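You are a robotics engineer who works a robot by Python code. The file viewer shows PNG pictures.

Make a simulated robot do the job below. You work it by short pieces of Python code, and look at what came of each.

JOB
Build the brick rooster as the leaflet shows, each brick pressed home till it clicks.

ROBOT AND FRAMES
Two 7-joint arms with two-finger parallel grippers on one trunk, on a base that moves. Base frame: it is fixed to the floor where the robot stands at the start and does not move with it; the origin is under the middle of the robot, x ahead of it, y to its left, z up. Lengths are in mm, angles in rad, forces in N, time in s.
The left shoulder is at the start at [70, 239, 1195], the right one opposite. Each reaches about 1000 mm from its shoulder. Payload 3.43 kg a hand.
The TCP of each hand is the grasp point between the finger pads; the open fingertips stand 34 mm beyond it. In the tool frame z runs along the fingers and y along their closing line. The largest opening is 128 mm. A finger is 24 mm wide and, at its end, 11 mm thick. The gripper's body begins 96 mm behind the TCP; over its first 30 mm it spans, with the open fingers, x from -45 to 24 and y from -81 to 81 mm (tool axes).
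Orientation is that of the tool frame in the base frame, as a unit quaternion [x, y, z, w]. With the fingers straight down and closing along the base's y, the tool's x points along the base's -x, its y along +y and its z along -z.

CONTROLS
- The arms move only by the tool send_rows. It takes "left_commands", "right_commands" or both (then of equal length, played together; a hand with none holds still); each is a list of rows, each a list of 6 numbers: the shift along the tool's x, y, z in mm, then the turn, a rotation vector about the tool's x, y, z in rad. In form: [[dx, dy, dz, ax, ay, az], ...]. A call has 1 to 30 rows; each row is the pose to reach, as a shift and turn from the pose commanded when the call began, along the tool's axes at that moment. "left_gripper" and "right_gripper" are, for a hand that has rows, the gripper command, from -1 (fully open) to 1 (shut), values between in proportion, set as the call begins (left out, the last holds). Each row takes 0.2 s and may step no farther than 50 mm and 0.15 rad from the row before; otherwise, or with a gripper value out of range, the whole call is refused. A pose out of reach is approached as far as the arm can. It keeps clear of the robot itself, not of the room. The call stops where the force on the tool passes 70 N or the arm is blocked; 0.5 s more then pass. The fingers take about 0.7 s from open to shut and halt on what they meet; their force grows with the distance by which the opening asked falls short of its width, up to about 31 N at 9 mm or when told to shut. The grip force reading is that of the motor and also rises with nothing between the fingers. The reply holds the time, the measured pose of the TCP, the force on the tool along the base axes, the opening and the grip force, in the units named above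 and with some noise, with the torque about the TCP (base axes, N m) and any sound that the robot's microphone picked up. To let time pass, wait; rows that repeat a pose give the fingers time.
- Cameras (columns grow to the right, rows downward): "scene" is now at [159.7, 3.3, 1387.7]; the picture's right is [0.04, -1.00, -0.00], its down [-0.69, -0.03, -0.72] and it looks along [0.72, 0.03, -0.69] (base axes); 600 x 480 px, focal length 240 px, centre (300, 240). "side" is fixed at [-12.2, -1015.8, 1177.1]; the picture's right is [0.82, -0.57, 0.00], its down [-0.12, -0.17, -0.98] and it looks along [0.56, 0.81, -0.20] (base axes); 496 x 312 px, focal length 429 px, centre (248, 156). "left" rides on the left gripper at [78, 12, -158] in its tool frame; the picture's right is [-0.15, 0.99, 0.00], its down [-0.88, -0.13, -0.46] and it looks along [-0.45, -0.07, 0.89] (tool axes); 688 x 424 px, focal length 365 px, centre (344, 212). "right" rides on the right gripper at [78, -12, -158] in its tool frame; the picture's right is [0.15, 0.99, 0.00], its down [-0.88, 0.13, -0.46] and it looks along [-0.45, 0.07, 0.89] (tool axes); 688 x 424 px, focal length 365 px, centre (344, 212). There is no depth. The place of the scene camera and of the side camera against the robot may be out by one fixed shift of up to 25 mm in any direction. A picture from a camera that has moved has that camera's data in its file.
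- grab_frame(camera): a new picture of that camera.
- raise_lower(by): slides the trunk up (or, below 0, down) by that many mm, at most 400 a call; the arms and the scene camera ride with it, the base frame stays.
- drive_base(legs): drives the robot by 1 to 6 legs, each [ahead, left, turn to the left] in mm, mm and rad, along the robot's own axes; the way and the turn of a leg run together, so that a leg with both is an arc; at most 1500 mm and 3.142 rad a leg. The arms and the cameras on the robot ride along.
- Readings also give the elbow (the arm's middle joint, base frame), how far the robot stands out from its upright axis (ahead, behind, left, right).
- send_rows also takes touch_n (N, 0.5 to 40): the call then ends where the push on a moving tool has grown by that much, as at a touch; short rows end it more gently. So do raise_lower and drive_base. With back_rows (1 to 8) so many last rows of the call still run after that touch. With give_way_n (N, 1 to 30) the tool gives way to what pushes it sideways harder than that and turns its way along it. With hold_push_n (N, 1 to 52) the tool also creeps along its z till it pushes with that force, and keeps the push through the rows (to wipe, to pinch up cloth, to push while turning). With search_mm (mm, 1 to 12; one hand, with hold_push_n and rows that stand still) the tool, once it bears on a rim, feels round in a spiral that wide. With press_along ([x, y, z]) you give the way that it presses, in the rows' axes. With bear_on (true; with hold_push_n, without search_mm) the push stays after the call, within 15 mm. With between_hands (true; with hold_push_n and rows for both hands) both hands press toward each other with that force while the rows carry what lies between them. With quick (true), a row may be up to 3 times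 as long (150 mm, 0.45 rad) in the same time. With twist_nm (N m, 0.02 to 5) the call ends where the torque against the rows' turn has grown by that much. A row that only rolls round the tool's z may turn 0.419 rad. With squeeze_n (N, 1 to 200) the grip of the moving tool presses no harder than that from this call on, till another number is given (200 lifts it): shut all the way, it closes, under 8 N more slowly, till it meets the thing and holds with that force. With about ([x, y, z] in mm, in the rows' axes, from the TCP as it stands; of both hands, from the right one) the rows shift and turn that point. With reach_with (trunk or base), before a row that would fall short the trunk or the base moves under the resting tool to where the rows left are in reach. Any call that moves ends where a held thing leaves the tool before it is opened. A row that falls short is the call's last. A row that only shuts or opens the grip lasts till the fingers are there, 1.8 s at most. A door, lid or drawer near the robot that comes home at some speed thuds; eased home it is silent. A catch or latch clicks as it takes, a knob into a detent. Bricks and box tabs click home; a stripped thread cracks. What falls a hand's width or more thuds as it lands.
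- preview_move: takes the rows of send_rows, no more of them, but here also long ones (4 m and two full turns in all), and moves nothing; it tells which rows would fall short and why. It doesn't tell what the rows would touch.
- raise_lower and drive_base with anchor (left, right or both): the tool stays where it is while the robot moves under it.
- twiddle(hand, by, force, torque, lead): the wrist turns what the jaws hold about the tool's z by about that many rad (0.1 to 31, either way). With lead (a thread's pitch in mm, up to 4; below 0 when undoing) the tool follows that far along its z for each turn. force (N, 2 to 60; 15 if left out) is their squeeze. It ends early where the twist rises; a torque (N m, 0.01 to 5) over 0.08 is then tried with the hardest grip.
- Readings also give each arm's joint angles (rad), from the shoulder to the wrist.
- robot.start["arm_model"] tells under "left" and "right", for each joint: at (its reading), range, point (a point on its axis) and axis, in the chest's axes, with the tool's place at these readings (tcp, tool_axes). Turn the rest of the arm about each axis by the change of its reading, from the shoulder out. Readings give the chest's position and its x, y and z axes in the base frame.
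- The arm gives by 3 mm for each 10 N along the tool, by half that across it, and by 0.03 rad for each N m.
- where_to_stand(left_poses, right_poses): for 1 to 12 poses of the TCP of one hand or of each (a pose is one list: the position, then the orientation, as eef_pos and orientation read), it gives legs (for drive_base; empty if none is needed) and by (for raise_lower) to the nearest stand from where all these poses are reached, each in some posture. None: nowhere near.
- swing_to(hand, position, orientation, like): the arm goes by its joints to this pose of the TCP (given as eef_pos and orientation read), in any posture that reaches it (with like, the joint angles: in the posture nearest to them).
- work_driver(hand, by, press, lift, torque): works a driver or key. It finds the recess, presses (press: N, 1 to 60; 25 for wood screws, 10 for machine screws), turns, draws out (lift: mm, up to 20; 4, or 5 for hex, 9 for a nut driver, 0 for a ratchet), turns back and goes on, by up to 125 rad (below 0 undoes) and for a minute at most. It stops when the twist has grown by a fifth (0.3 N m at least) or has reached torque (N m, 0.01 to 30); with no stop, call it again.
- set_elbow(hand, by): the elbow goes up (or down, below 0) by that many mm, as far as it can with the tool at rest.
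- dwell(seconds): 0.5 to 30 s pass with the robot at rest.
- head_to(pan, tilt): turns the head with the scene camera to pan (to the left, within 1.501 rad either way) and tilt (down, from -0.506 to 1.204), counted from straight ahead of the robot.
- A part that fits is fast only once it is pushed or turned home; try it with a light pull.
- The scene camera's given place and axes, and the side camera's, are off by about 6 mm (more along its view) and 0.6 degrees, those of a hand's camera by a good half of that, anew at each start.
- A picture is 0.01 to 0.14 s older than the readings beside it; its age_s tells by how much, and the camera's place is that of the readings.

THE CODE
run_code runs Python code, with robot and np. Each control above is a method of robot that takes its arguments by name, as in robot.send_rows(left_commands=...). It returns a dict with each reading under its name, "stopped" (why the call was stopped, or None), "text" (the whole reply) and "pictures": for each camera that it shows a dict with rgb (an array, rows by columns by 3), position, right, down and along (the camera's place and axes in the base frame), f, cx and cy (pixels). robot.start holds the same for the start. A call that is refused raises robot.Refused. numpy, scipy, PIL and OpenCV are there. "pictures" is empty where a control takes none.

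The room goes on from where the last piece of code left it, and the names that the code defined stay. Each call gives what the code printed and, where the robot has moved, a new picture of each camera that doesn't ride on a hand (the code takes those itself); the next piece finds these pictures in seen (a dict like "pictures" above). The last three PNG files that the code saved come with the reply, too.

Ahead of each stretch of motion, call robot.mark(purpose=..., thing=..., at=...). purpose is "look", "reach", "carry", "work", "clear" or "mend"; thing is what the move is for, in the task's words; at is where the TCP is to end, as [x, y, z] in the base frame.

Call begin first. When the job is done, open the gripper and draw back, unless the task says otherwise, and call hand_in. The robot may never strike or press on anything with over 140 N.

Request:
begin()

```text
The code runs in /workdir/runs/start0.
clock: 0.0
left_eef_pos: [502.5, 141.8, 1070.4]
left_orientation: [0.0, 1.0, -0.001, -0.001]
left_ft_force: [0.2, -0.2, 0.3]
left_wrist_torque: [-0.03, 0.03, 0.0]
left_grip_width: 128.1
left_gripper_force: 0.1
left_joint angles: [1.518, 0.592, -1.168, 2.072, -1.426, 1.918, -1.646]
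left_elbow: [443.8, 453.4, 1189.7]
right_eef_pos: [428.1, -299.7, 1057.5]
right_orientation: [0.0, 1.0, 0.0, 0.0]
right_ft_force: [0.2, 0.0, -0.6]
right_wrist_torque: [-0.02, -0.01, -0.03]
right_grip_width: 127.9
right_gripper_force: 0.0
right_joint angles: [1.3, 0.991, -0.876, 2.328, -1.353, 2.009, -1.808]
right_elbow: [325.9, -583.6, 1146.6]
trunk travel left (down, up): [-675.0, 265.0]
robot x, y, heading: [-3.3, 2.9, 0.002]
stands out: [549.0, 299.0, 532.0, 665.0]
chest position: [6.2, -0.8, 1194.1]
chest axes: [[1.0, 0.0, -0.0038], [0.0, 1.0, 0.0006], [0.0038, -0.0006, 1.0]]
head pan, tilt: [0.04, 0.764]
at 0 s; pictures: scene, side
```

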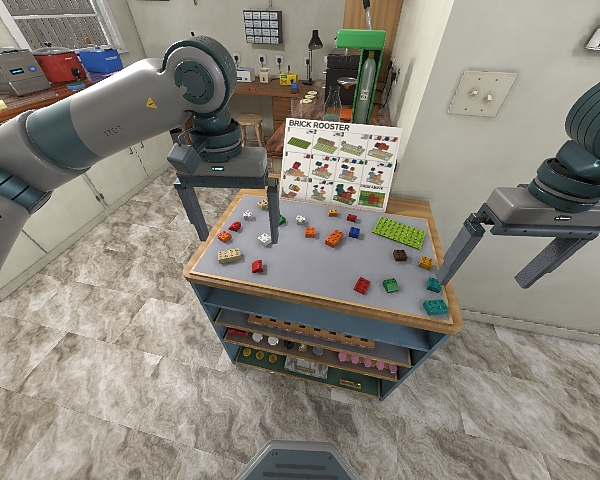

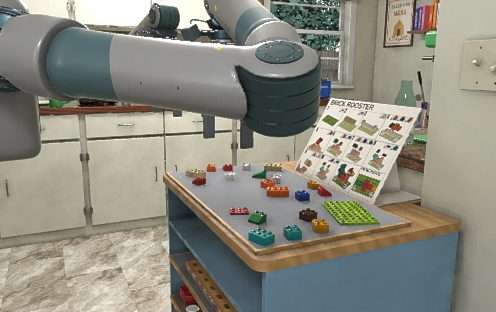

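```python
from PIL import Image
import cv2, os
print(robot.start.keys())
print(robot.start['arm_model'])
P={}
for c in ['scene','side','left','right']:
    r=robot.grab_frame(camera=c)
    p=r['pictures'][c]; P[c]=p
    print(c,{k:v for k,v in p.items() if k!='rgb'})
def save(a,name,s=1):
    im=Image.fromarray(a)
    if s!=1: im=im.resize((int(im.width*s),int(im.height*s)),Image.LANCZOS)
    im.save(name)
save(P['scene']['rgb'][100:340,170:470],'a.png',4)
save(P['left']['rgb'],'l.png',2)
save(P['right']['rgb'],'r.png',2)
print(r['text'])
```

```text
dict_keys(['stopped', 'text', 'clock', 'left_eef_pos', 'left_orientation', 'left_ft_force', 'left_wrist_torque', 'left_grip_width', 'left_gripper_force', 'left_joint angles', 'left_elbow', 'right_eef_pos', 'right_orientation', 'right_ft_force', 'right_wrist_torque', 'right_grip_width', 'right_gripper_force', 'right_joint angles', 'right_elbow', 'trunk travel left (down, up)', 'robot x, y, heading', 'stands out', 'chest position', 'chest axes', 'head pan, tilt', 'pictures', 'arm_model'])
{'left': {'at': [1.51913, 0.59202, -1.16693, 2.07223, -1.42593, 1.91881, -1.64567], 'range': [[-1.15192, 2.96706], [-0.40143, 2.56563], [-2.56563, 2.56563], [0.03491, 2.51327], [-2.86234, 2.86234], [-2.00713, 2.00713], [-3.00197, 3.00197]], 'point': [[65.5, 164.1, 0.5], [65.5, 240.2, 0.5], [172.0, 311.9, -4.7], [437.9, 454.4, -4.7], [477.2, 357.4, 36.8], [492.7, 142.9, 115.1], [493.0, 142.9, 60.1]], 'axis': [[0.0, -1.0, 0.0006], [0.0479, 0.0006, 0.9989], [-0.8288, -0.5581, 0.0401], [0.1749, -0.3266, -0.9288], [-0.0675, 0.9372, -0.3423], [0.9972, 0.0742, 0.0063], [-0.0064, 0.0009, 1.0]], 'slides': [False, False, False, False, False, False, False], 'tcp': [494.2, 142.7, -120.9], 'tool_axes': [[-1.0, 0.0007, -0.0064], [0.0007, 1.0, -0.0009], [0.0064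, -0.0009, -1.0]]}, 'right': {'at': [1.29992, 0.99047, -0.87546, 2.3274, -1.35228, 2.00905, -1.80868], 'range': [[-1.15192, 2.96706], [-0.40143, 2.56563], [-2.56563, 2.56563], [0.03491, 2.51327], [-2.86234, 2.86234], [-2.00713, 2.00713], [-3.00197, 3.00197]], 'point': [[65.5, -162.5, 0.7], [65.5, -238.7, 0.8], [133.4, -346.2, -17.8], [317.7, -583.2, -46.4], [370.6, -498.8, 6.0], [418.7, -297.3, 103.2], [419.1, -297.3, 48.2]], 'axis': [[0.0, -1.0, 0.0006], [-0.2639, -0.0006, -0.9645], [0.5288, -0.8364, -0.1441], [-0.3141, -0.3506, 0.8823], [0.2103, 0.8805, 0.4248], [-0.9719, 0.2354, -0.0068], [0.0067, -0.0011, -1.0]], 'slides': [False, False, False, False, False, False, False], 'tcp': [420.3, -297.5, -132.8], 'tool_axes': [[-1.0, -0.0003, -0.0067], [-0.0003, 1.0, -0.0011], [0.0067, -0.0011, -1.0]]}}
scene {'position': array([ 159.7,    3.3, 1387.7]), 'right': array([ 4.050e-02, -9.992e-01, -8.000e-04]), 'down': array([-0.6941, -0.0276, -0.7193]), 'along': array([ 0.7187,  0.0297, -0.6947]), 'f': 239.5, 'cx': 300.0, 'cy': 240.0, 'age_s': 0.092}
side {'position': array([  -12.2, -1015.8,  1177.1]), 'right': array([ 0.8231, -0.5679,  0.    ]), 'down': array([-0.1155, -0.1674, -0.9791]), 'along': array([ 0.556 ,  0.8059, -0.2034]), 'f': 428.6, 'cx': 248.0, 'cy': 156.0, 'age_s': 0.086}
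left {'position': array([ 425. ,  151.7, 1227.4]), 'right': array([ 1.461e-01,  9.893e-01, -2.000e-04]), 'down': array([ 0.8811, -0.13  ,  0.4547]), 'along': array([ 0.4498, -0.0666, -0.8906]), 'f': 365.4, 'cx': 344.0, 'cy': 212.0, 'age_s': 0.084}
right {'position': array([ 352.1, -310.7, 1216.6]), 'right': array([-0.1468,  0.9892,  0.001 ]), 'down': array([0.8809, 0.1302, 0.455 ]), 'along': array([ 0.45  ,  0.0677, -0.8904]), 'f': 365.4, 'cx': 344.0, 'cy': 212.0, 'age_s': 0.106}
taken
at 0 s; pictures: a.png, l.png, r.png
```

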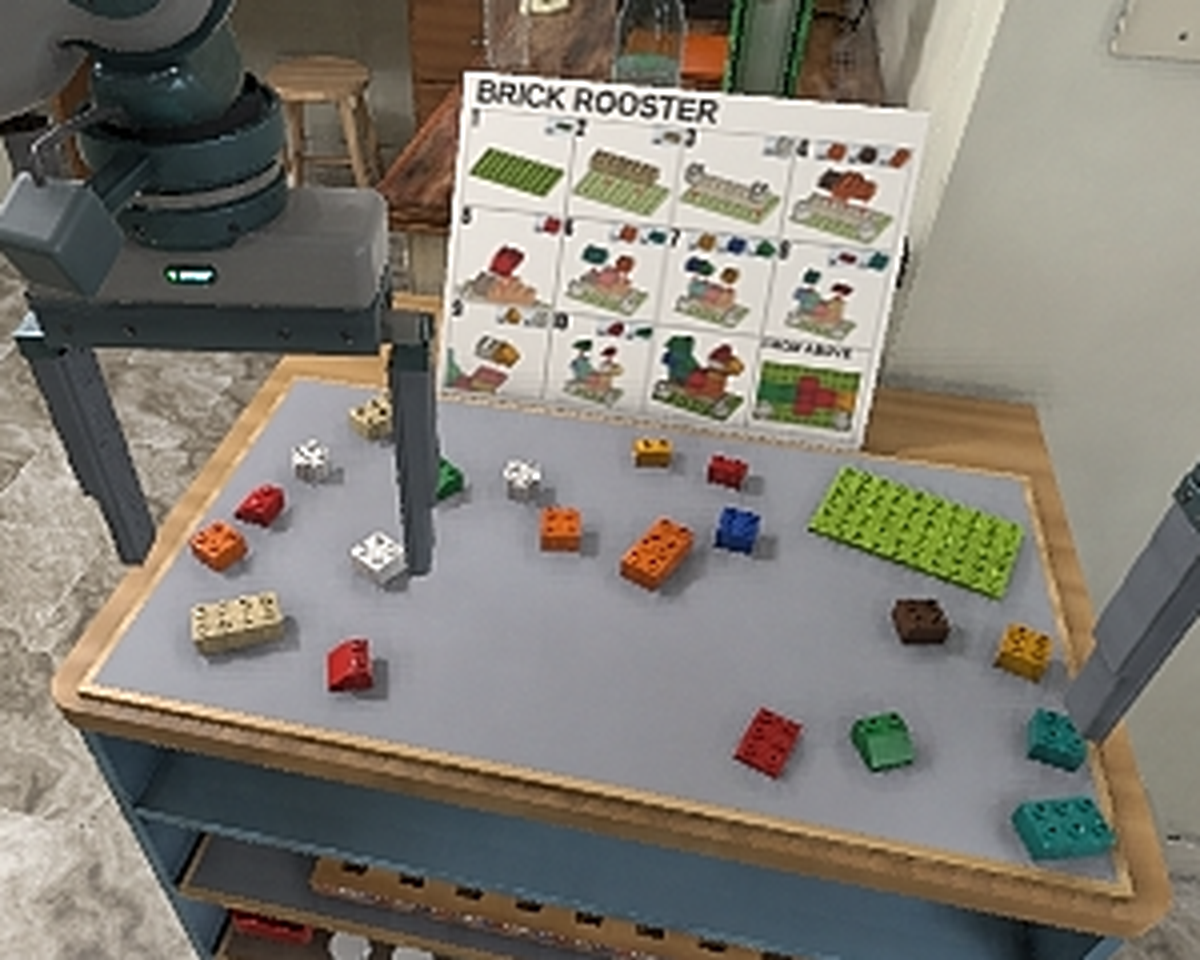

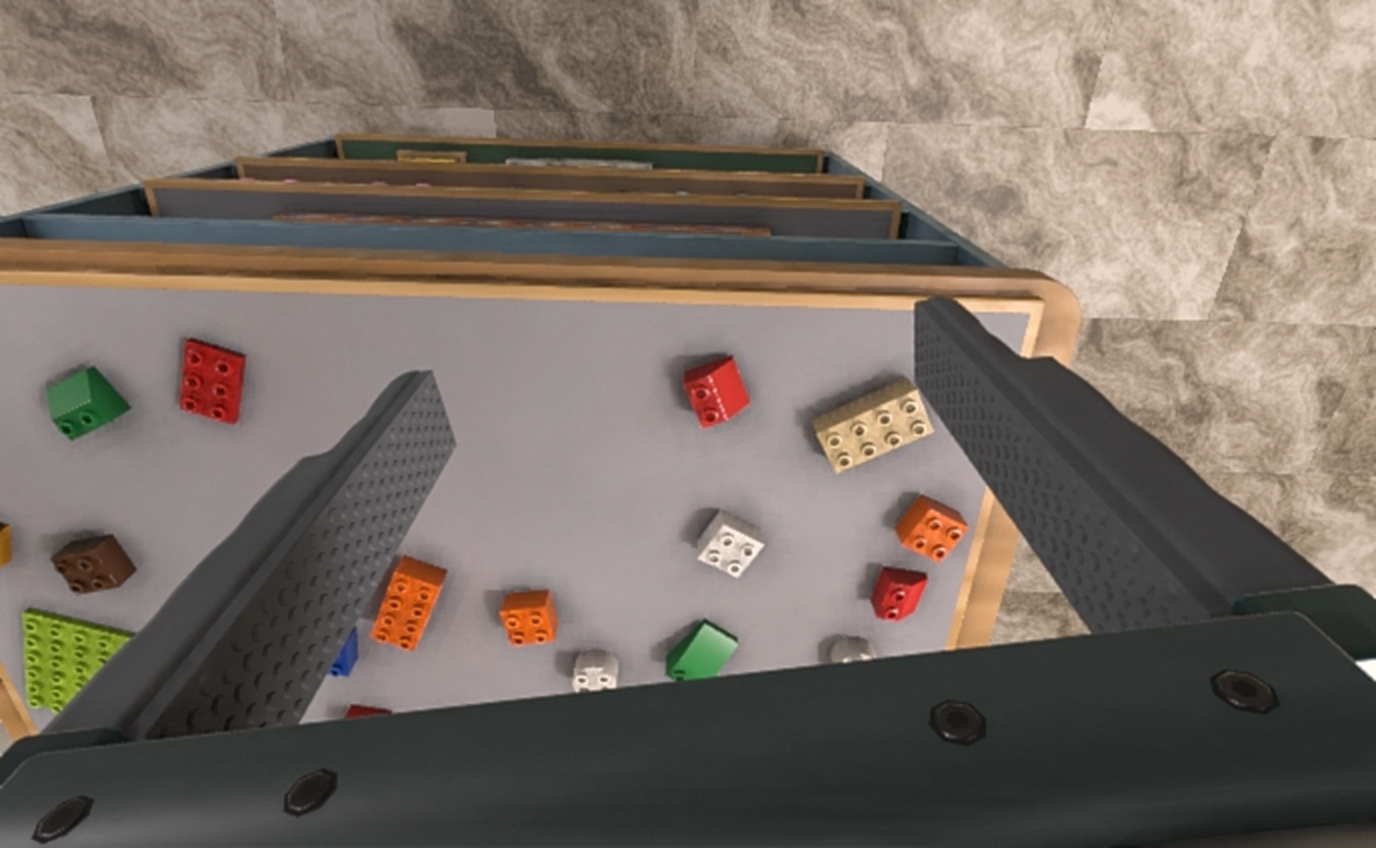

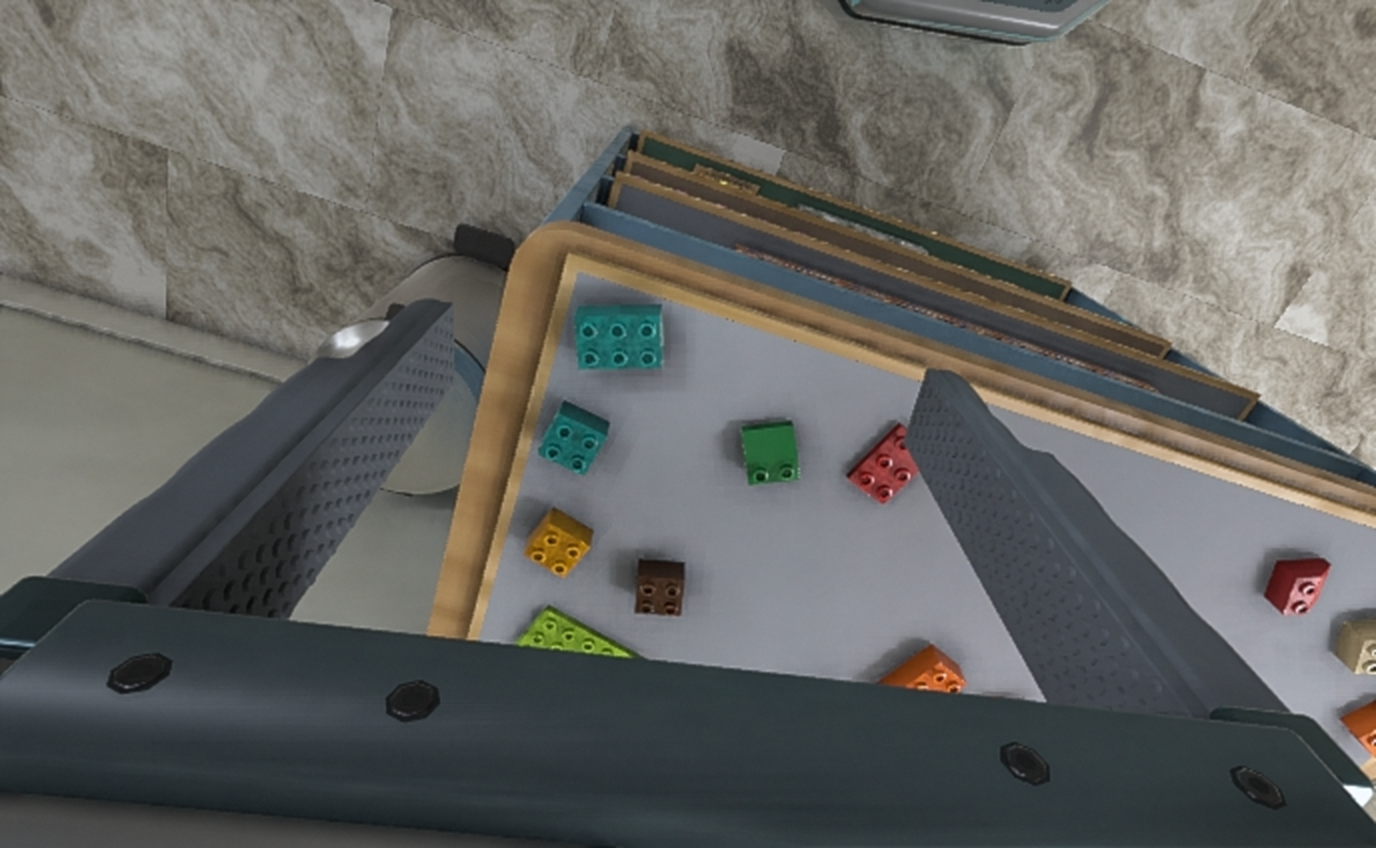

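```python
from scipy.spatial.transform import Rotation as Rot
def ray(p,u,v):
    d=np.array(p['along'])+np.array(p['right'])*(u-p['cx'])/p['f']+np.array(p['down'])*(v-p['cy'])/p['f']
    return np.array(p['position'],float),d/np.linalg.norm(d)
def tri(*obs):
    A=np.zeros((3,3));b=np.zeros(3);R=[]
    for p,u,v in obs:
        o,d=ray(p,u,v);M=np.eye(3)-np.outer(d,d);A+=M;b+=M@o;R.append((M,o))
    X=np.linalg.solve(A,b)
    return X,[round(float(np.linalg.norm(M@(X-o))),1) for M,o in R]
def onz(p,u,v,z):
    o,d=ray(p,u,v);return o+d*(z-o[2])/d[2]
def proj(p,X):
    X=np.array(X,float)-p['position']
    z=X@p['along']
    return np.stack([p['cx']+p['f']*(X@p['right'])/z,p['cy']+p['f']*(X@p['down'])/z],-1)
np.set_printoptions(precision=2,suppress=True,linewidth=150)
L,R_,S,D=P['left'],P['right'],P['scene'],P['side']
print('green slope stud',tri((L,87/2,420/2),(R_,787/2,472/2)))
print('green slope stud',tri((L,69/2,427/2),(R_,760/2,476/2)))
print('red plate',tri((L,212/2,383/2),(R_,888/2,463/2),(S,170+770/4,100+738/4)))
print('brown',tri((L,85/2,567/2),(R_,659/2,597/2),(S,170+920/4,100+612/4)))
print('red slope',tri((L,703/2,398/2),(R_,1305/2,590/2),(S,170+362/4,100+655/4)))
print('tray corner',tri((R_,578/2,270/2),(S,170+1118/4,100+882/4),(D,256,253)))
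print('leaflet TL',tri((S,170+465/4,100+72/4),(D,331,98)))
print('leaflet TR',tri((S,170+929/4,100+112/4),(D,420,108)))
print('leaflet BR',tri((S,170+862/4,100+448/4),(D,373,205)))
print('leaflet BL',tri((S,170+440/4,100+395/4),(D,295,170)))
save(P['side']['rgb'][80:290,150:470],'a.png',4)
```

```text
green slope stud (array([ 561.83, -220.81,  848.64]), [0.9, 0.9])
green slope stud (array([ 566.27, -235.61,  847.31]), [0.2, 0.2])
red plate (array([ 558.94, -155.12,  829.86]), [1.7, 2.6, 4.0])
brown (array([ 666.69, -281.69,  847.74]), [3.5, 1.5, 4.7])
red slope (array([605.23, 135.01, 846.11]), [2.9, 5.0, 7.6])
tray corner (array([ 467.02, -358.82,  812.97]), [4.3, 7.6, 7.6])
leaflet TL (array([1127.16,   97.78, 1078.35]), [12.3, 12.3])
leaflet TR (array([1047.23, -316.69, 1076.81]), [10.5, 10.5])
leaflet BR (array([ 906.09, -293.18,  816.65]), [9.2, 9.2])
leaflet BL (array([982.15, 121.35, 818.6 ]), [5.8, 5.8])
at 0 s; pictures: a.png
```

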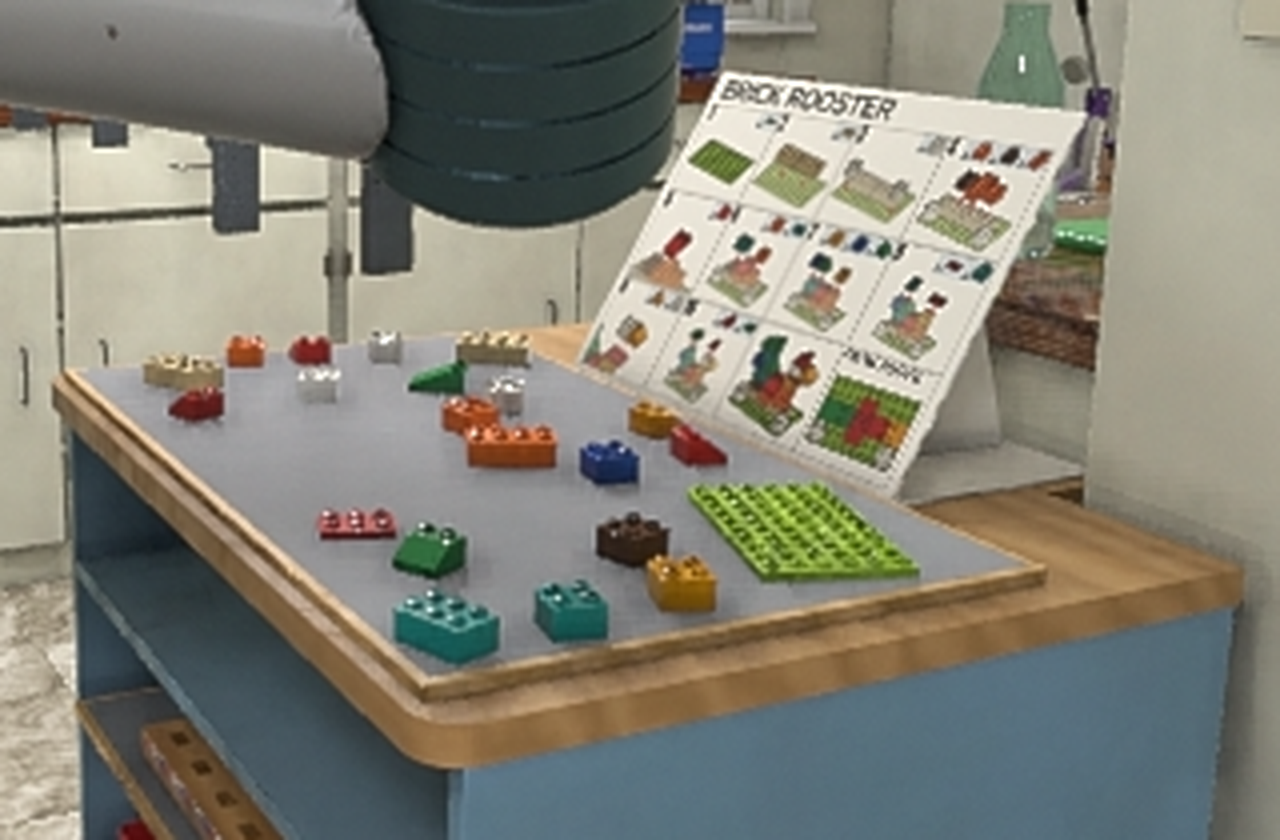

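```python
import time, pickle
from scipy.spatial.transform import Slerp
ST={'r':r}
def upd(r):
    ST['r']=r; return r
def pose(h,r=None):
    r=r or ST['r']
    return np.array(r[h+'_eef_pos'],float),Rot.from_quat(r[h+'_orientation'])
R0=Rot.from_quat([0,1,0,0])
def down(yaw,pitch=0,roll=0):
    # yaw (deg) about base z; pitch: fingers lean forward
    return Rot.from_euler('z',yaw,degrees=True)*Rot.from_euler('y',-pitch,degrees=True)*Rot.from_euler('x',roll,degrees=True)*R0
def torows(p0,q0,poses):
    return [list(map(float,np.r_[q0.inv().apply(p-p0),(q0.inv()*q).as_rotvec()])) for p,q in poses]
def path(p0,q0,wps,v=42,w=0.13,blend=25,ease=True):
    # wps: [(p,q)], rounded corners, eased
    pts=[(np.array(p0,float),q0)]+[(np.array(p,float),q) for p,q in wps]
    dp=[];dq=[]
    for (a,qa),(b,qb) in zip(pts[:-1],pts[1:]):
        c=max(np.linalg.norm(b-a)/v,(qa.inv()*qb).magnitude()/w,1e-3)
        n=max(2,int(c*40))
        rv=(qa.inv()*qb).as_rotvec()
        for t in np.arange(n)/n:
            dp.append(a+(b-a)*t);dq.append((q0.inv()*qa*Rot.from_rotvec(rv*t)).as_rotvec())
    dp.append(pts[-1][0]);dq.append((q0.inv()*pts[-1][1]).as_rotvec())
    X=np.c_[np.array(dp),np.array(dq)]
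    k=int(blend/v*40)
    if k>0 and len(wps)>1:
        Xp=np.r_[np.repeat(X[:1],2*k,0),X,np.repeat(X[-1:],2*k,0)]
        ker=np.ones(2*k+1)/(2*k+1)
        X=np.stack([np.convolve(Xp[:,i],ker,'valid') for i in range(6)],1)
    d=np.maximum(np.linalg.norm(np.diff(X[:,:3],axis=0),axis=1)/v,np.linalg.norm(np.diff(X[:,3:],axis=0),axis=1)/w)+1e-9
    s=np.r_[0,np.cumsum(d)]
    n=max(1,int(np.ceil(s[-1]+(1.0 if ease else 0))))
    wt=np.ones(n)
    if ease and n>=3: wt[0]=0.6;wt[-1]=0.45
    ss=np.cumsum(wt)/wt.sum()*s[-1]
    Y=np.stack([np.interp(ss,s,X[:,i]) for i in range(6)],1)
    return [(y[:3],q0*Rot.from_rotvec(y[3:])) for y in Y]
def brief(r,h):
    p,q=pose(h,r)
    z=q.apply([0,0,1]);y=q.apply([0,1,0])
    print(h,'t',r['clock'],'p',p,'yaw %.2f'%np.degrees(np.arctan2(-y[0],y[1])),'tilt',np.degrees(z[:2]),'F',r[h+'_ft_force'],'T',r[h+'_wrist_torque'],'w',r[h+'_grip_width'],'gf',r[h+'_gripper_force'],'stop',r['stopped'],{k:r[k] for k in r if 'sound' in k or 'mic' in k or 'heard' in k})
def move(h,wps,grip=None,v=42,w=0.13,blend=25,prev=False,ease=True,**kw):
    p0,q0=pose(h)
    rows=torows(p0,q0,path(p0,q0,wps,v,w,blend,ease))
    if prev:
        return robot.preview_move(**{h+'_commands':rows})
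    a={h+'_commands':rows}
    if grip is not None: a[h+'_gripper']=grip
    r=upd(robot.send_rows(**a,**kw)); brief(r,h); return r
PICS=[]
def shot(c,name=None,s=2,flip=False,n=1):
    acc=[]
    for i in range(n):
        r=robot.grab_frame(camera=c); p=r['pictures'][c]; acc.append(p['rgb'].astype(float))
    upd(r)
    p=dict(p); p['rgb']=np.clip(np.mean(acc,0)+0.5,0,255).astype(np.uint8)
    if c in('left','right'): p['tcp']=pose(c,r)
    p['cam']=c
    PICS.append(p)
    if name: save(p['rgb'][::-1,::-1].copy() if flip else p['rgb'],name,s)
    return p
print([k for k in r.keys()])
C=np.array([1015,-98,947.]);Ln=np.array([-0.86,0.163,0.48]);Lu=np.array([-0.186,-0.982,0]);Lv=np.cross(Ln,Lu)
print(Lv)
CAM={'right':np.array([78,-12,-158.]),'left':np.array([78,12,-158.])}
q=down(-10.5,55)*Rot.from_euler('z',8.5,degrees=True)
print(q.apply([0.15,0.99,0]),q.apply([-0.45,0.07,0.89]))
cam=C+Ln*265+Lv*(-40)
tcp=cam-q.apply(CAM['right'])
print(cam,tcp,(tcp+q.apply([0,0,34])-C)@Ln)
print(move('right',[(tcp,q)],prev=True)['text'])
```

```text
['stopped', 'text', 'taken', 'pictures']
[ 0.47 -0.09  0.87]
[ 0.18  0.98 -0.  ] [ 0.97 -0.18 -0.14]
[ 768.25  -51.23 1039.21] [ 940.07  -82.74 1013.23] 64.97494684800922
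Traceback (most recent call last):
  File "code3", line 74, in <module>
    print(move('right',[(tcp,q)],prev=True)['text'])
          ~~~~^^^^^^^^^^^^^^^^^^^^^^^^^^^^^
  File "code3", line 46, in move
    p0,q0=pose(h)
          ~~~~^^^
  File "code3", line 9, in pose
    return np.array(r[h+'_eef_pos'],float),Rot.from_quat(r[h+'_orientation'])
                    ~^^^^^^^^^^^^^^
KeyError: 'right_eef_pos'
at 0 s; pictures: none, as the robot has not moved
```

```python
ST['r']=robot.start
def shot(c,name=None,s=2,flip=False,n=1):
    acc=[]
    for i in range(n):
        r=robot.grab_frame(camera=c); p=r['pictures'][c]; acc.append(p['rgb'].astype(float))
    p=dict(p); p['rgb']=np.clip(np.mean(acc,0)+0.5,0,255).astype(np.uint8)
    if c in('left','right'): p['tcp']=pose(c)
    p['cam']=c
    PICS.append(p)
    if name: save(p['rgb'][::-1,::-1].copy() if flip else p['rgb'],name,s)
    return p
qL=down(-10.5,42)*Rot.from_euler('z',8.5,degrees=True)
cam=C+Ln*290+Lv*(85)
tcp=cam-qL.apply(CAM['right'])
print(cam,tcp,(tcp+qL.apply([0,0,34])-C)@Ln)
print(move('right',[(tcp,qL)],prev=True)['text'])
for nm,(u,v) in dict(plate=(915,530),tanfar=(375,418),w1=(310,458),redsl=(260,505),or1=(218,545),tan=(235,622),w2=(377,555),redsl2=(350,663),gr=(440,478),w3=(522,477),or2=(561,527),or24=(657,550),blue=(737,527),yel=(653,450),red=(727,468),brown=(920,618),yel2=(1023,650),teal=(1056,736),teal23=(1063,826),grn=(883,740),redpl=(768,742)).items():
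    print(nm,onz(S,170+u/4,100+v/4,838))
```

```text
[ 805.67  -58.32 1160.56] [ 967.34  -87.94 1095.95] 82.07810795158498
every row is in reach
plate [ 778.58 -308.47  838.  ]
tanfar [922.09 176.29 838.  ]
w1 [856.88 227.18 838.  ]
redsl [788.82 257.85 838.  ]
or1 [736.45 280.99 838.  ]
tan [650.59 244.52 838.  ]
w2 [729.65 145.73 838.  ]
redsl2 [613.26 148.61 838.  ]
gr [832.41 103.59 838.  ]
w3 [836.78  29.38 838.  ]
or2 [770.43  -6.64 838.  ]
or24 [744.94 -87.   838.  ]
blue [ 776.4  -157.22  838.  ]
yel [881.62 -91.74 838.  ]
red [ 857.25 -157.93  838.  ]
brown [ 675.91 -286.35  838.  ]
yel2 [ 646.02 -355.28  838.  ]
teal [ 567.57 -351.8   838.  ]
teal23 [ 496.89 -331.06  838.  ]
grn [ 559.4  -231.17  838.  ]
redpl [ 554.56 -151.52  838.  ]
at 0 s; pictures: scene, side
```

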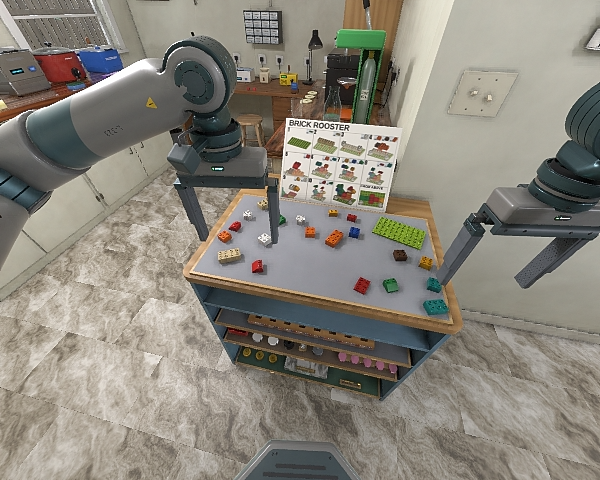

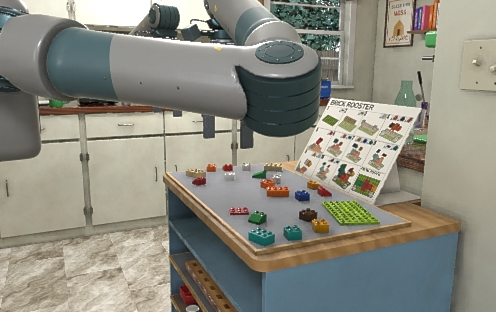

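```python
robot.mark(purpose='look',thing='leaflet',at=list(tcp))
p0,q0=pose('right')
qm=Slerp([0,1],Rot.concatenate([q0,qL]))(0.45)
r=move('right',[(p0+(tcp-p0)*0.55,qm)])
pA=shot('right','a.png',2,flip=True,n=3)
r=move('right',[(tcp,qL)])
pB=shot('right','b.png',2,flip=True,n=6)
print(r['text'])
```

```text
right t 3.2 p [ 721.6 -181.8 1079.5] yaw -8.07 tilt [18.47 -1.56] F [0.0, -0.5, 0.1] T [0.02, -0.02, -0.01] w 127.9 gf 0.1 stop None {}
right t 5.6 p [ 971.4  -85.1 1095.6] yaw -16.73 tilt [37.46 -7.15] F [-0.3, -0.4, 0.6] T [-0.02, 0.0, 0.02] w 127.9 gf 0.1 stop None {}
clock: 5.6
left_eef_pos: [502.8, 144.2, 1068.9]
left_orientation: [0.0, 1.0, -0.001, -0.001]
left_ft_force: [-0.8, -0.5, 0.0]
left_wrist_torque: [0.02, -0.04, 0.0]
left_grip_width: 128.1
left_gripper_force: 0.0
left_joint angles: [1.513, 0.592, -1.164, 2.077, -1.429, 1.92, -1.642]
left_elbow: [440.4, 458.6, 1188.7]
right_eef_pos: [971.4, -85.1, 1095.6]
right_orientation: [0.152, 0.922, -0.009, 0.356]
right_ft_force: [-0.3, -0.4, 0.6]
right_wrist_torque: [-0.02, 0.0, 0.02]
right_grip_width: 127.9
right_gripper_force: 0.1
right_joint angles: [1.651, -0.147, -1.314, 0.215, -2.196, 1.08, -2.377]
right_elbow: [485.6, -142.4, 1239.6]
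right joints allow a turn about the tool's z of: [5.411, -0.524]
trunk travel left (down, up): [-675.0, 265.0]
robot x, y, heading: [-3.3, 2.9, 0.002]
stands out: [1024.0, 299.0, 534.0, 306.0]
chest position: [6.2, 1.1, 1197.5]
chest axes: [[1.0, 0.0, -0.0049], [0.0, 1.0, -0.0013], [0.0049, 0.0013, 1.0]]
head pan, tilt: [0.04, 0.764]
at 6 s; pictures: scene, side, a.png, b.png
```

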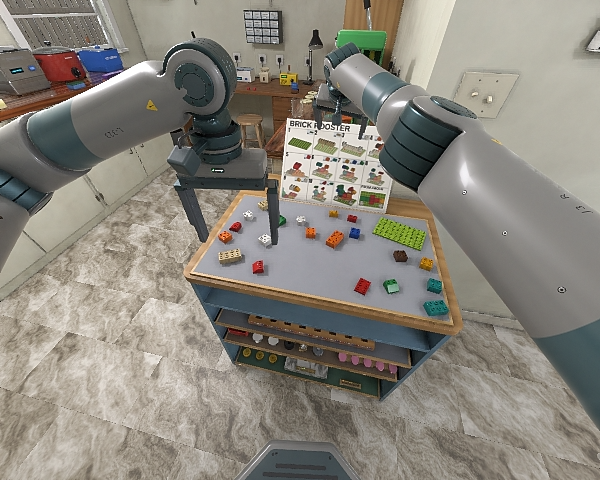

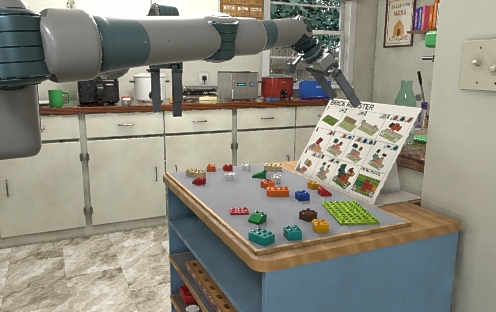

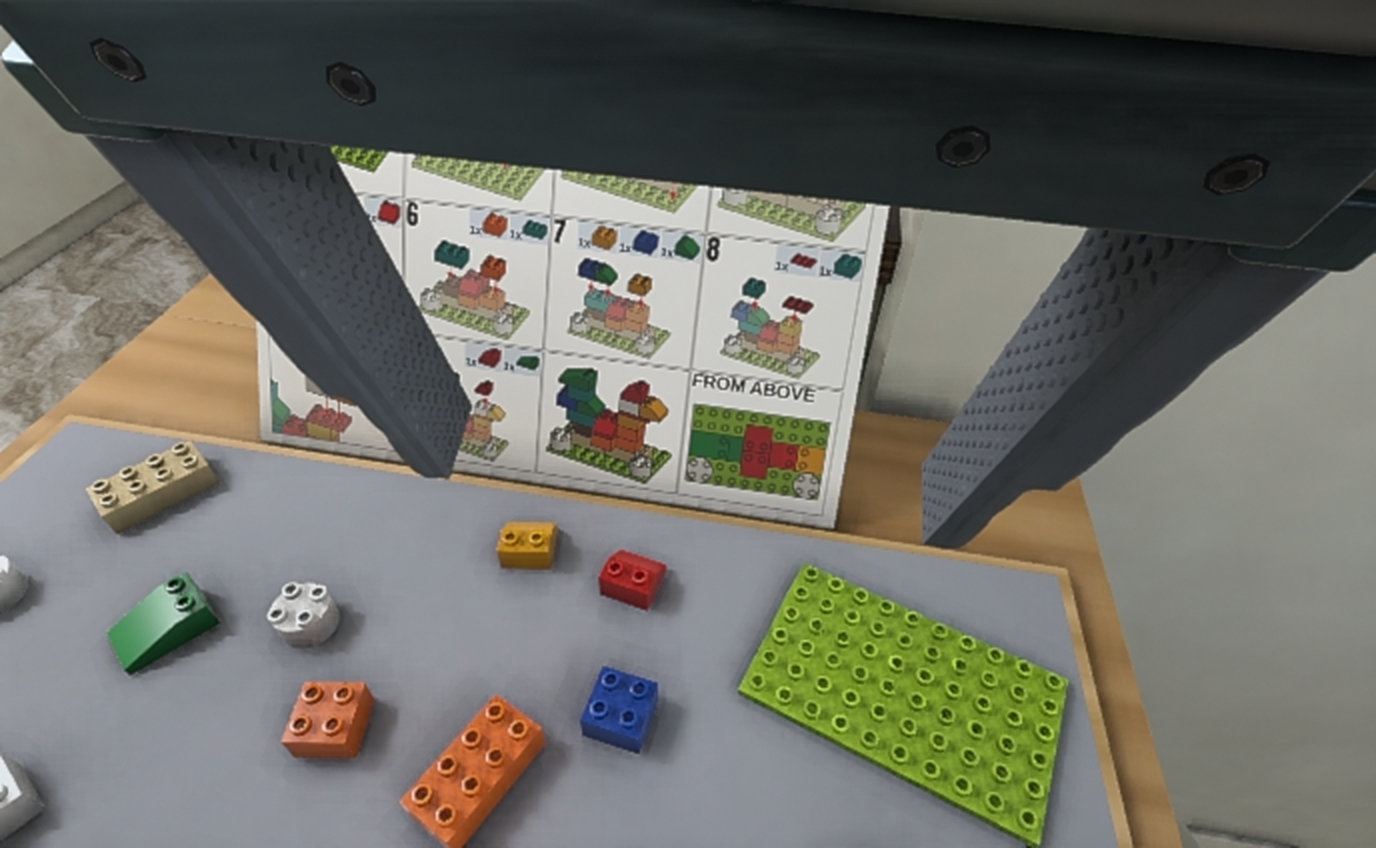

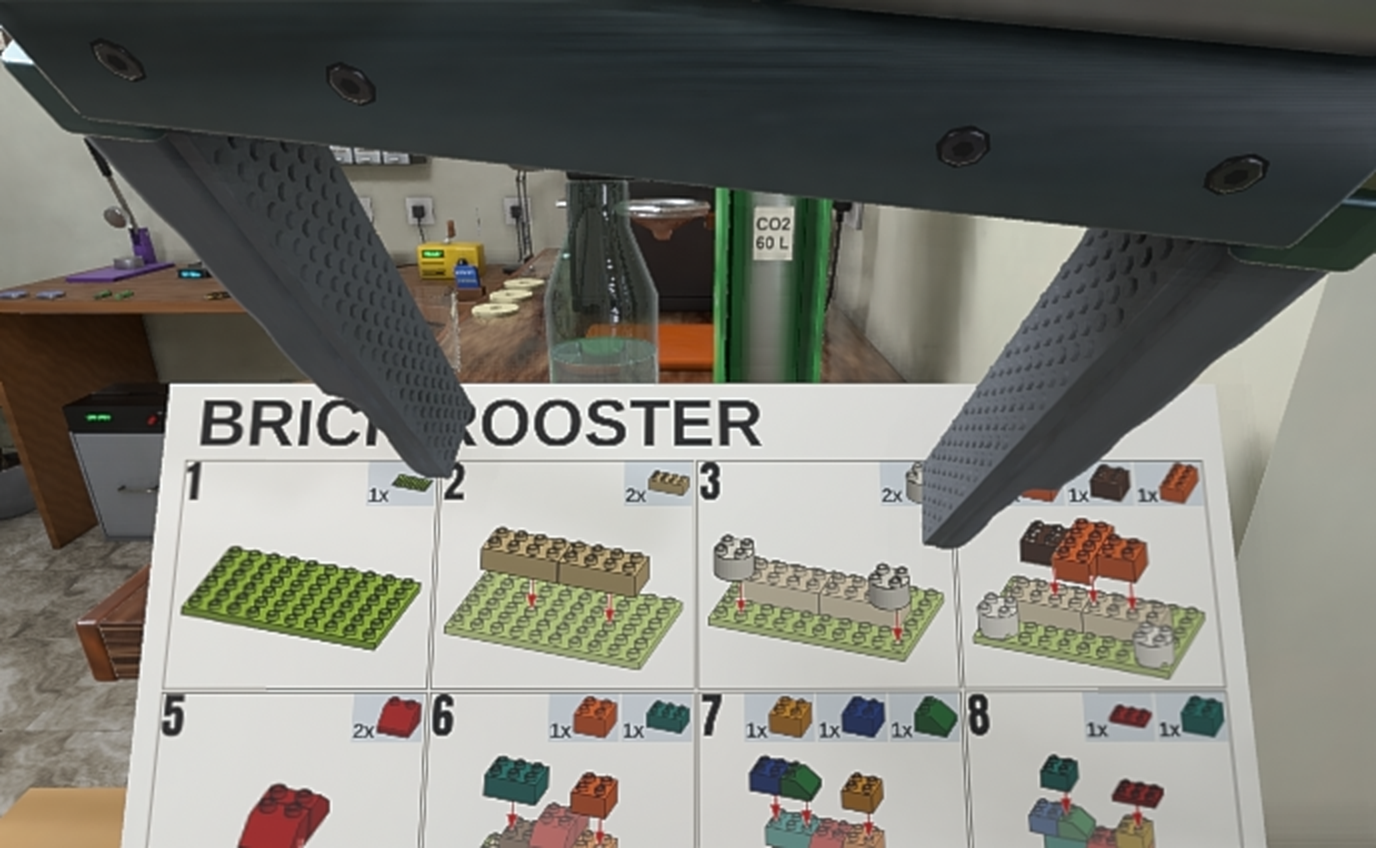

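```python
def F(p,x,y,s=2): return (p,688-x/s,424-y/s)
X6,e=tri(F(pA,412,213),F(pB,442,715));print(X6,e)
X7,e=tri(F(pA,559,231),F(pB,711,715));print(X7,e)
X8,e=tri(F(pA,713,250),F(pB,979,715));print(X8,e)
X2,e=tri(F(pA,678,211),F(pB,906,661));print(X2,e)
BR=onz(*F(pA,835,526),820);BL=onz(*F(pA,261,441),820);print(BR,BL,np.linalg.norm(BR-BL))
for X in (X6,X7,X8,X2,BR,BL): print((X-C)@Lu,(X-C)@Lv,(X-C)@Ln)
def crop(p,x0,y0,x1,y1,name,s=6,flip=True):
    a=p['rgb'][::-1,::-1] if flip else p['rgb']
    im=Image.fromarray(a[y0:y1,x0:x1].copy()).resize((int((x1-x0)*s),int((y1-y0)*s)),Image.BICUBIC); im.save(name)
crop(pB,210,225,480,350,'a.png',6)
crop(pB,470,225,620,350,'b.png',8)
```

```text
[1033.8    -7.12  967.01] [1.2, 1.2]
[1019.46 -104.02  964.54] [1.2, 1.2]
[1003.22 -202.73  963.19] [1.1, 1.1]
[1019.25 -179.7   979.67] [2.2, 2.2]
[ 899.22 -289.63  820.  ] [968.46 116.23 820.  ] 411.7266687534777
-92.74158814350389 18.248174751803923 8.250971814548539
5.078639262830868 17.984514963916926 3.602920791016261
105.03305275777032 17.964246933007896 0.8318228339751401
79.44394241359238 37.87569597745348 -1.2874578027372683
209.71696490284037 -148.5681773701558 7.37222155342381
-201.71892017474897 -152.16919724209973 13.986120565532726
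at 6 s; pictures: a.png, b.png
```

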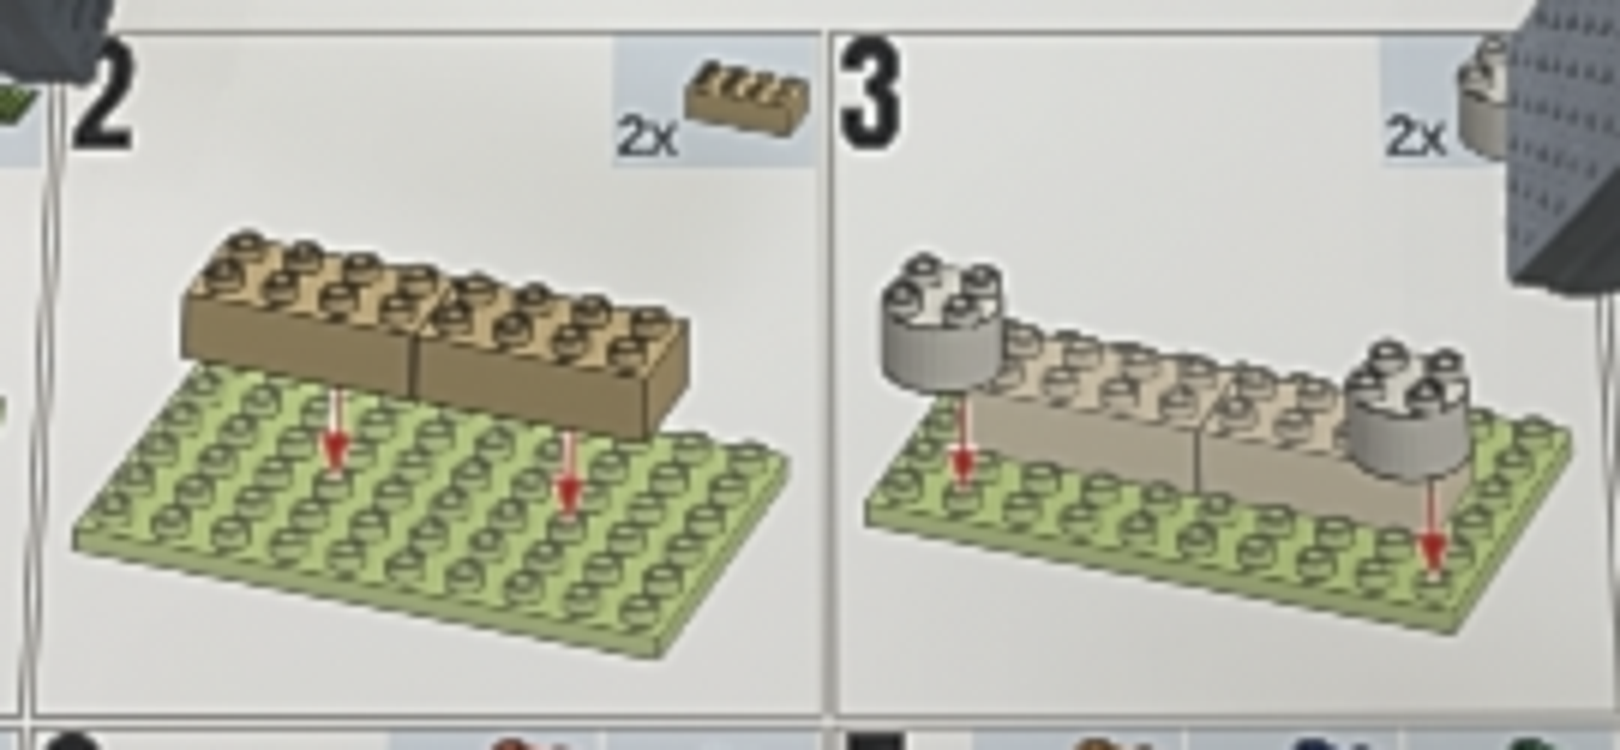

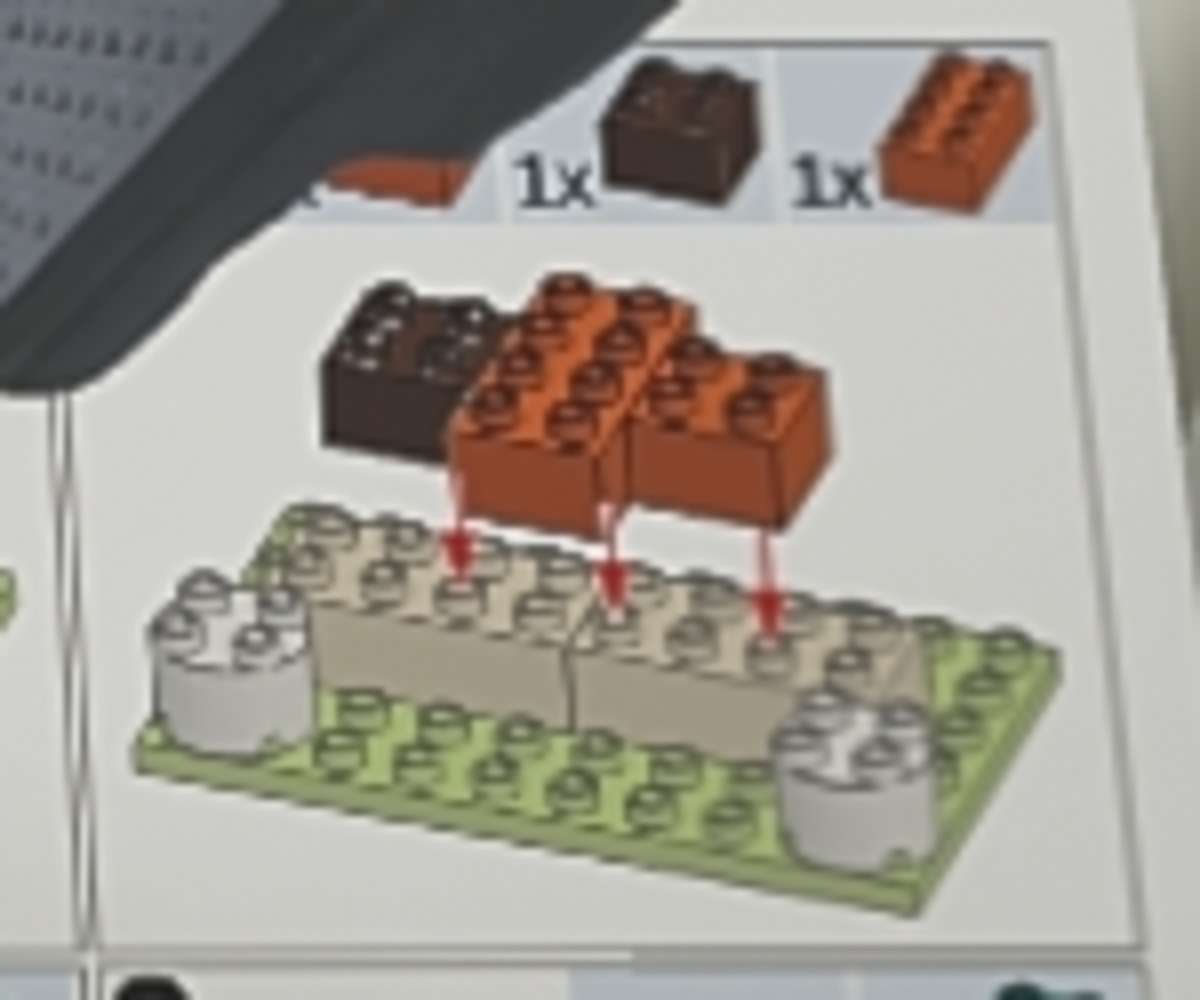

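```python
cam1=C+Ln*250+Lv*(10)+Lu*3
cam2=C+Ln*250+Lv*(-72)+Lu*3
t1=cam1-qL.apply(CAM['right']);t2=cam2-qL.apply(CAM['right'])
for t in(t1,t2):
    for sy in(-70,70):
        tip=t+qL.apply([0,sy,34]);print(tip,(tip-C)@Ln)
robot.mark(purpose='look',thing='leaflet',at=list(t2))
r=move('right',[(t1,qL)])
pC=shot('right','a.png',2,flip=True,n=8)
r=move('right',[(t2,qL)])
pD=shot('right','b.png',2,flip=True,n=8)
```

```text
[ 968.03 -161.53  978.95] 45.3764975767867
[1008.38  -28.18  992.79] 39.053562326383485
[ 929.38 -154.2   907.21] 45.3764975767867
[969.73 -20.86 921.06] 39.053562326383485
right t 7.0 p [ 965.1  -91.9 1011.4] yaw -16.77 tilt [37.87 -6.88] F [-0.2, -0.3, 0.3] T [0.02, 0.0, 0.01] w 127.9 gf 0.2 stop None {}
right t 9.0 p [927.5 -84.  939.7] yaw -16.88 tilt [37.86 -6.92] F [-0.2, 0.5, 0.4] T [0.02, 0.0, -0.02] w 127.9 gf 0.0 stop None {}
at 9 s; pictures: scene, side, a.png, b.png
```

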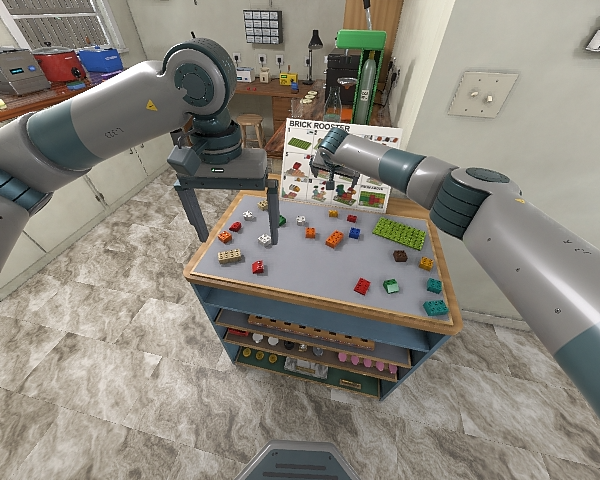

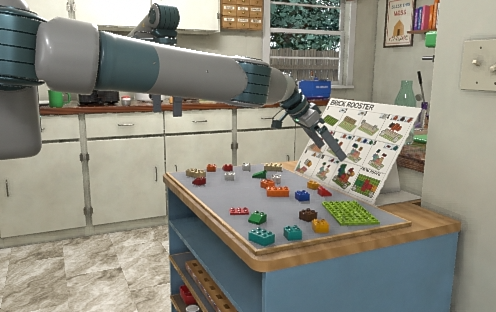

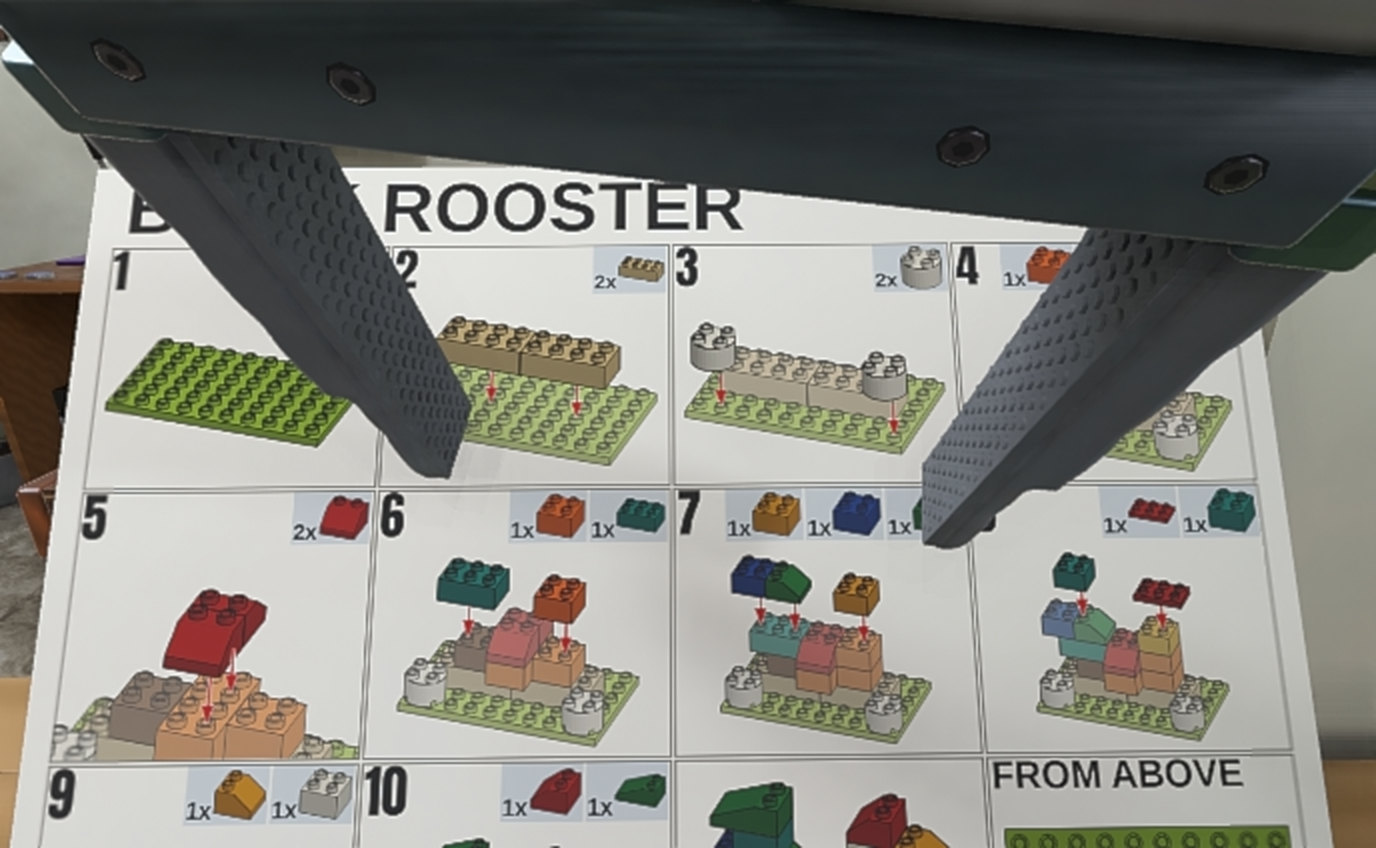

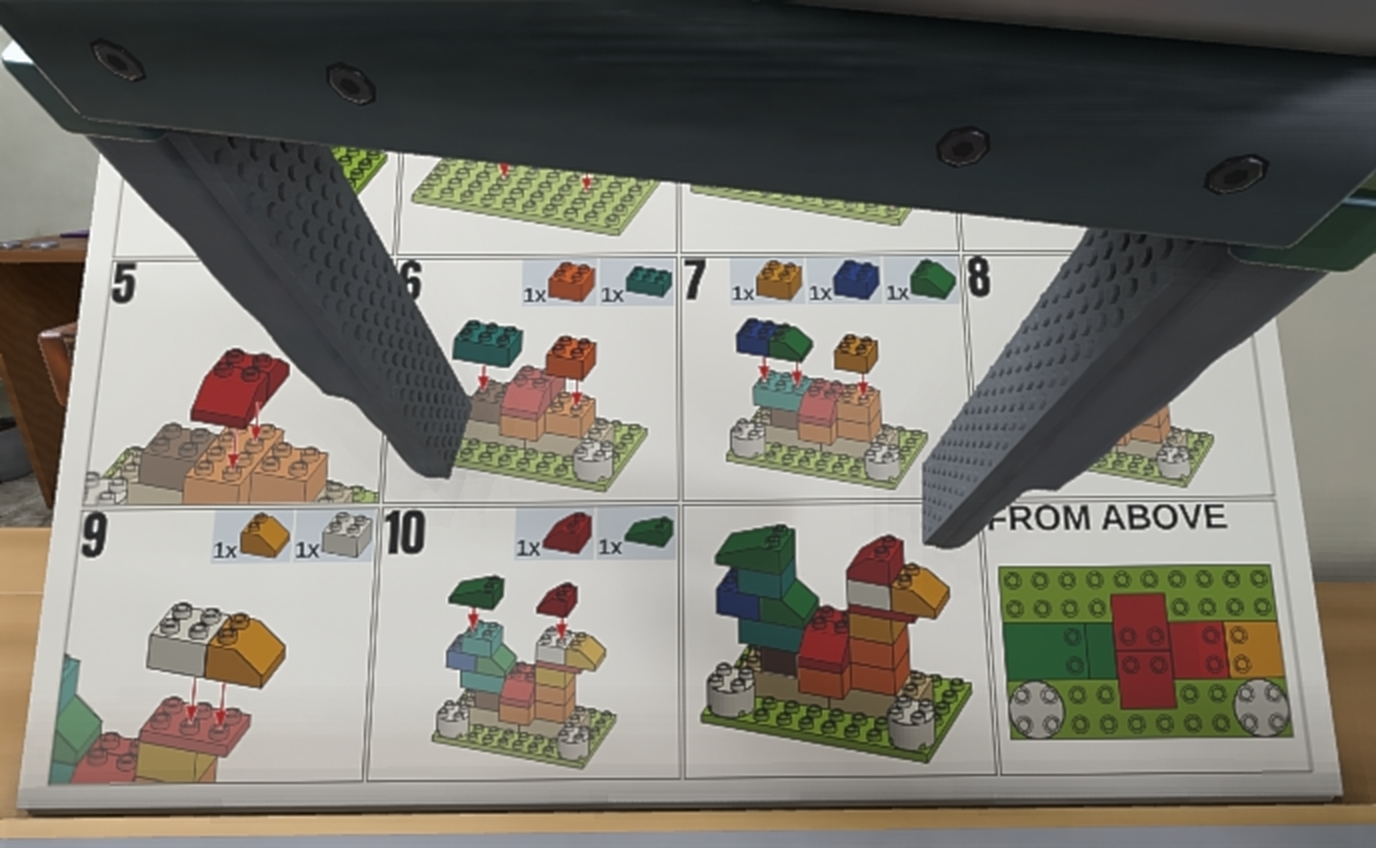

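```python
crop(pC,20,240,340,385,'a.png',5)
crop(pC,335,240,655,385,'b.png',5)
crop(pD,335,245,660,395,'c.png',5)
```

```text
at 9 s; pictures: a.png, b.png, c.png
```

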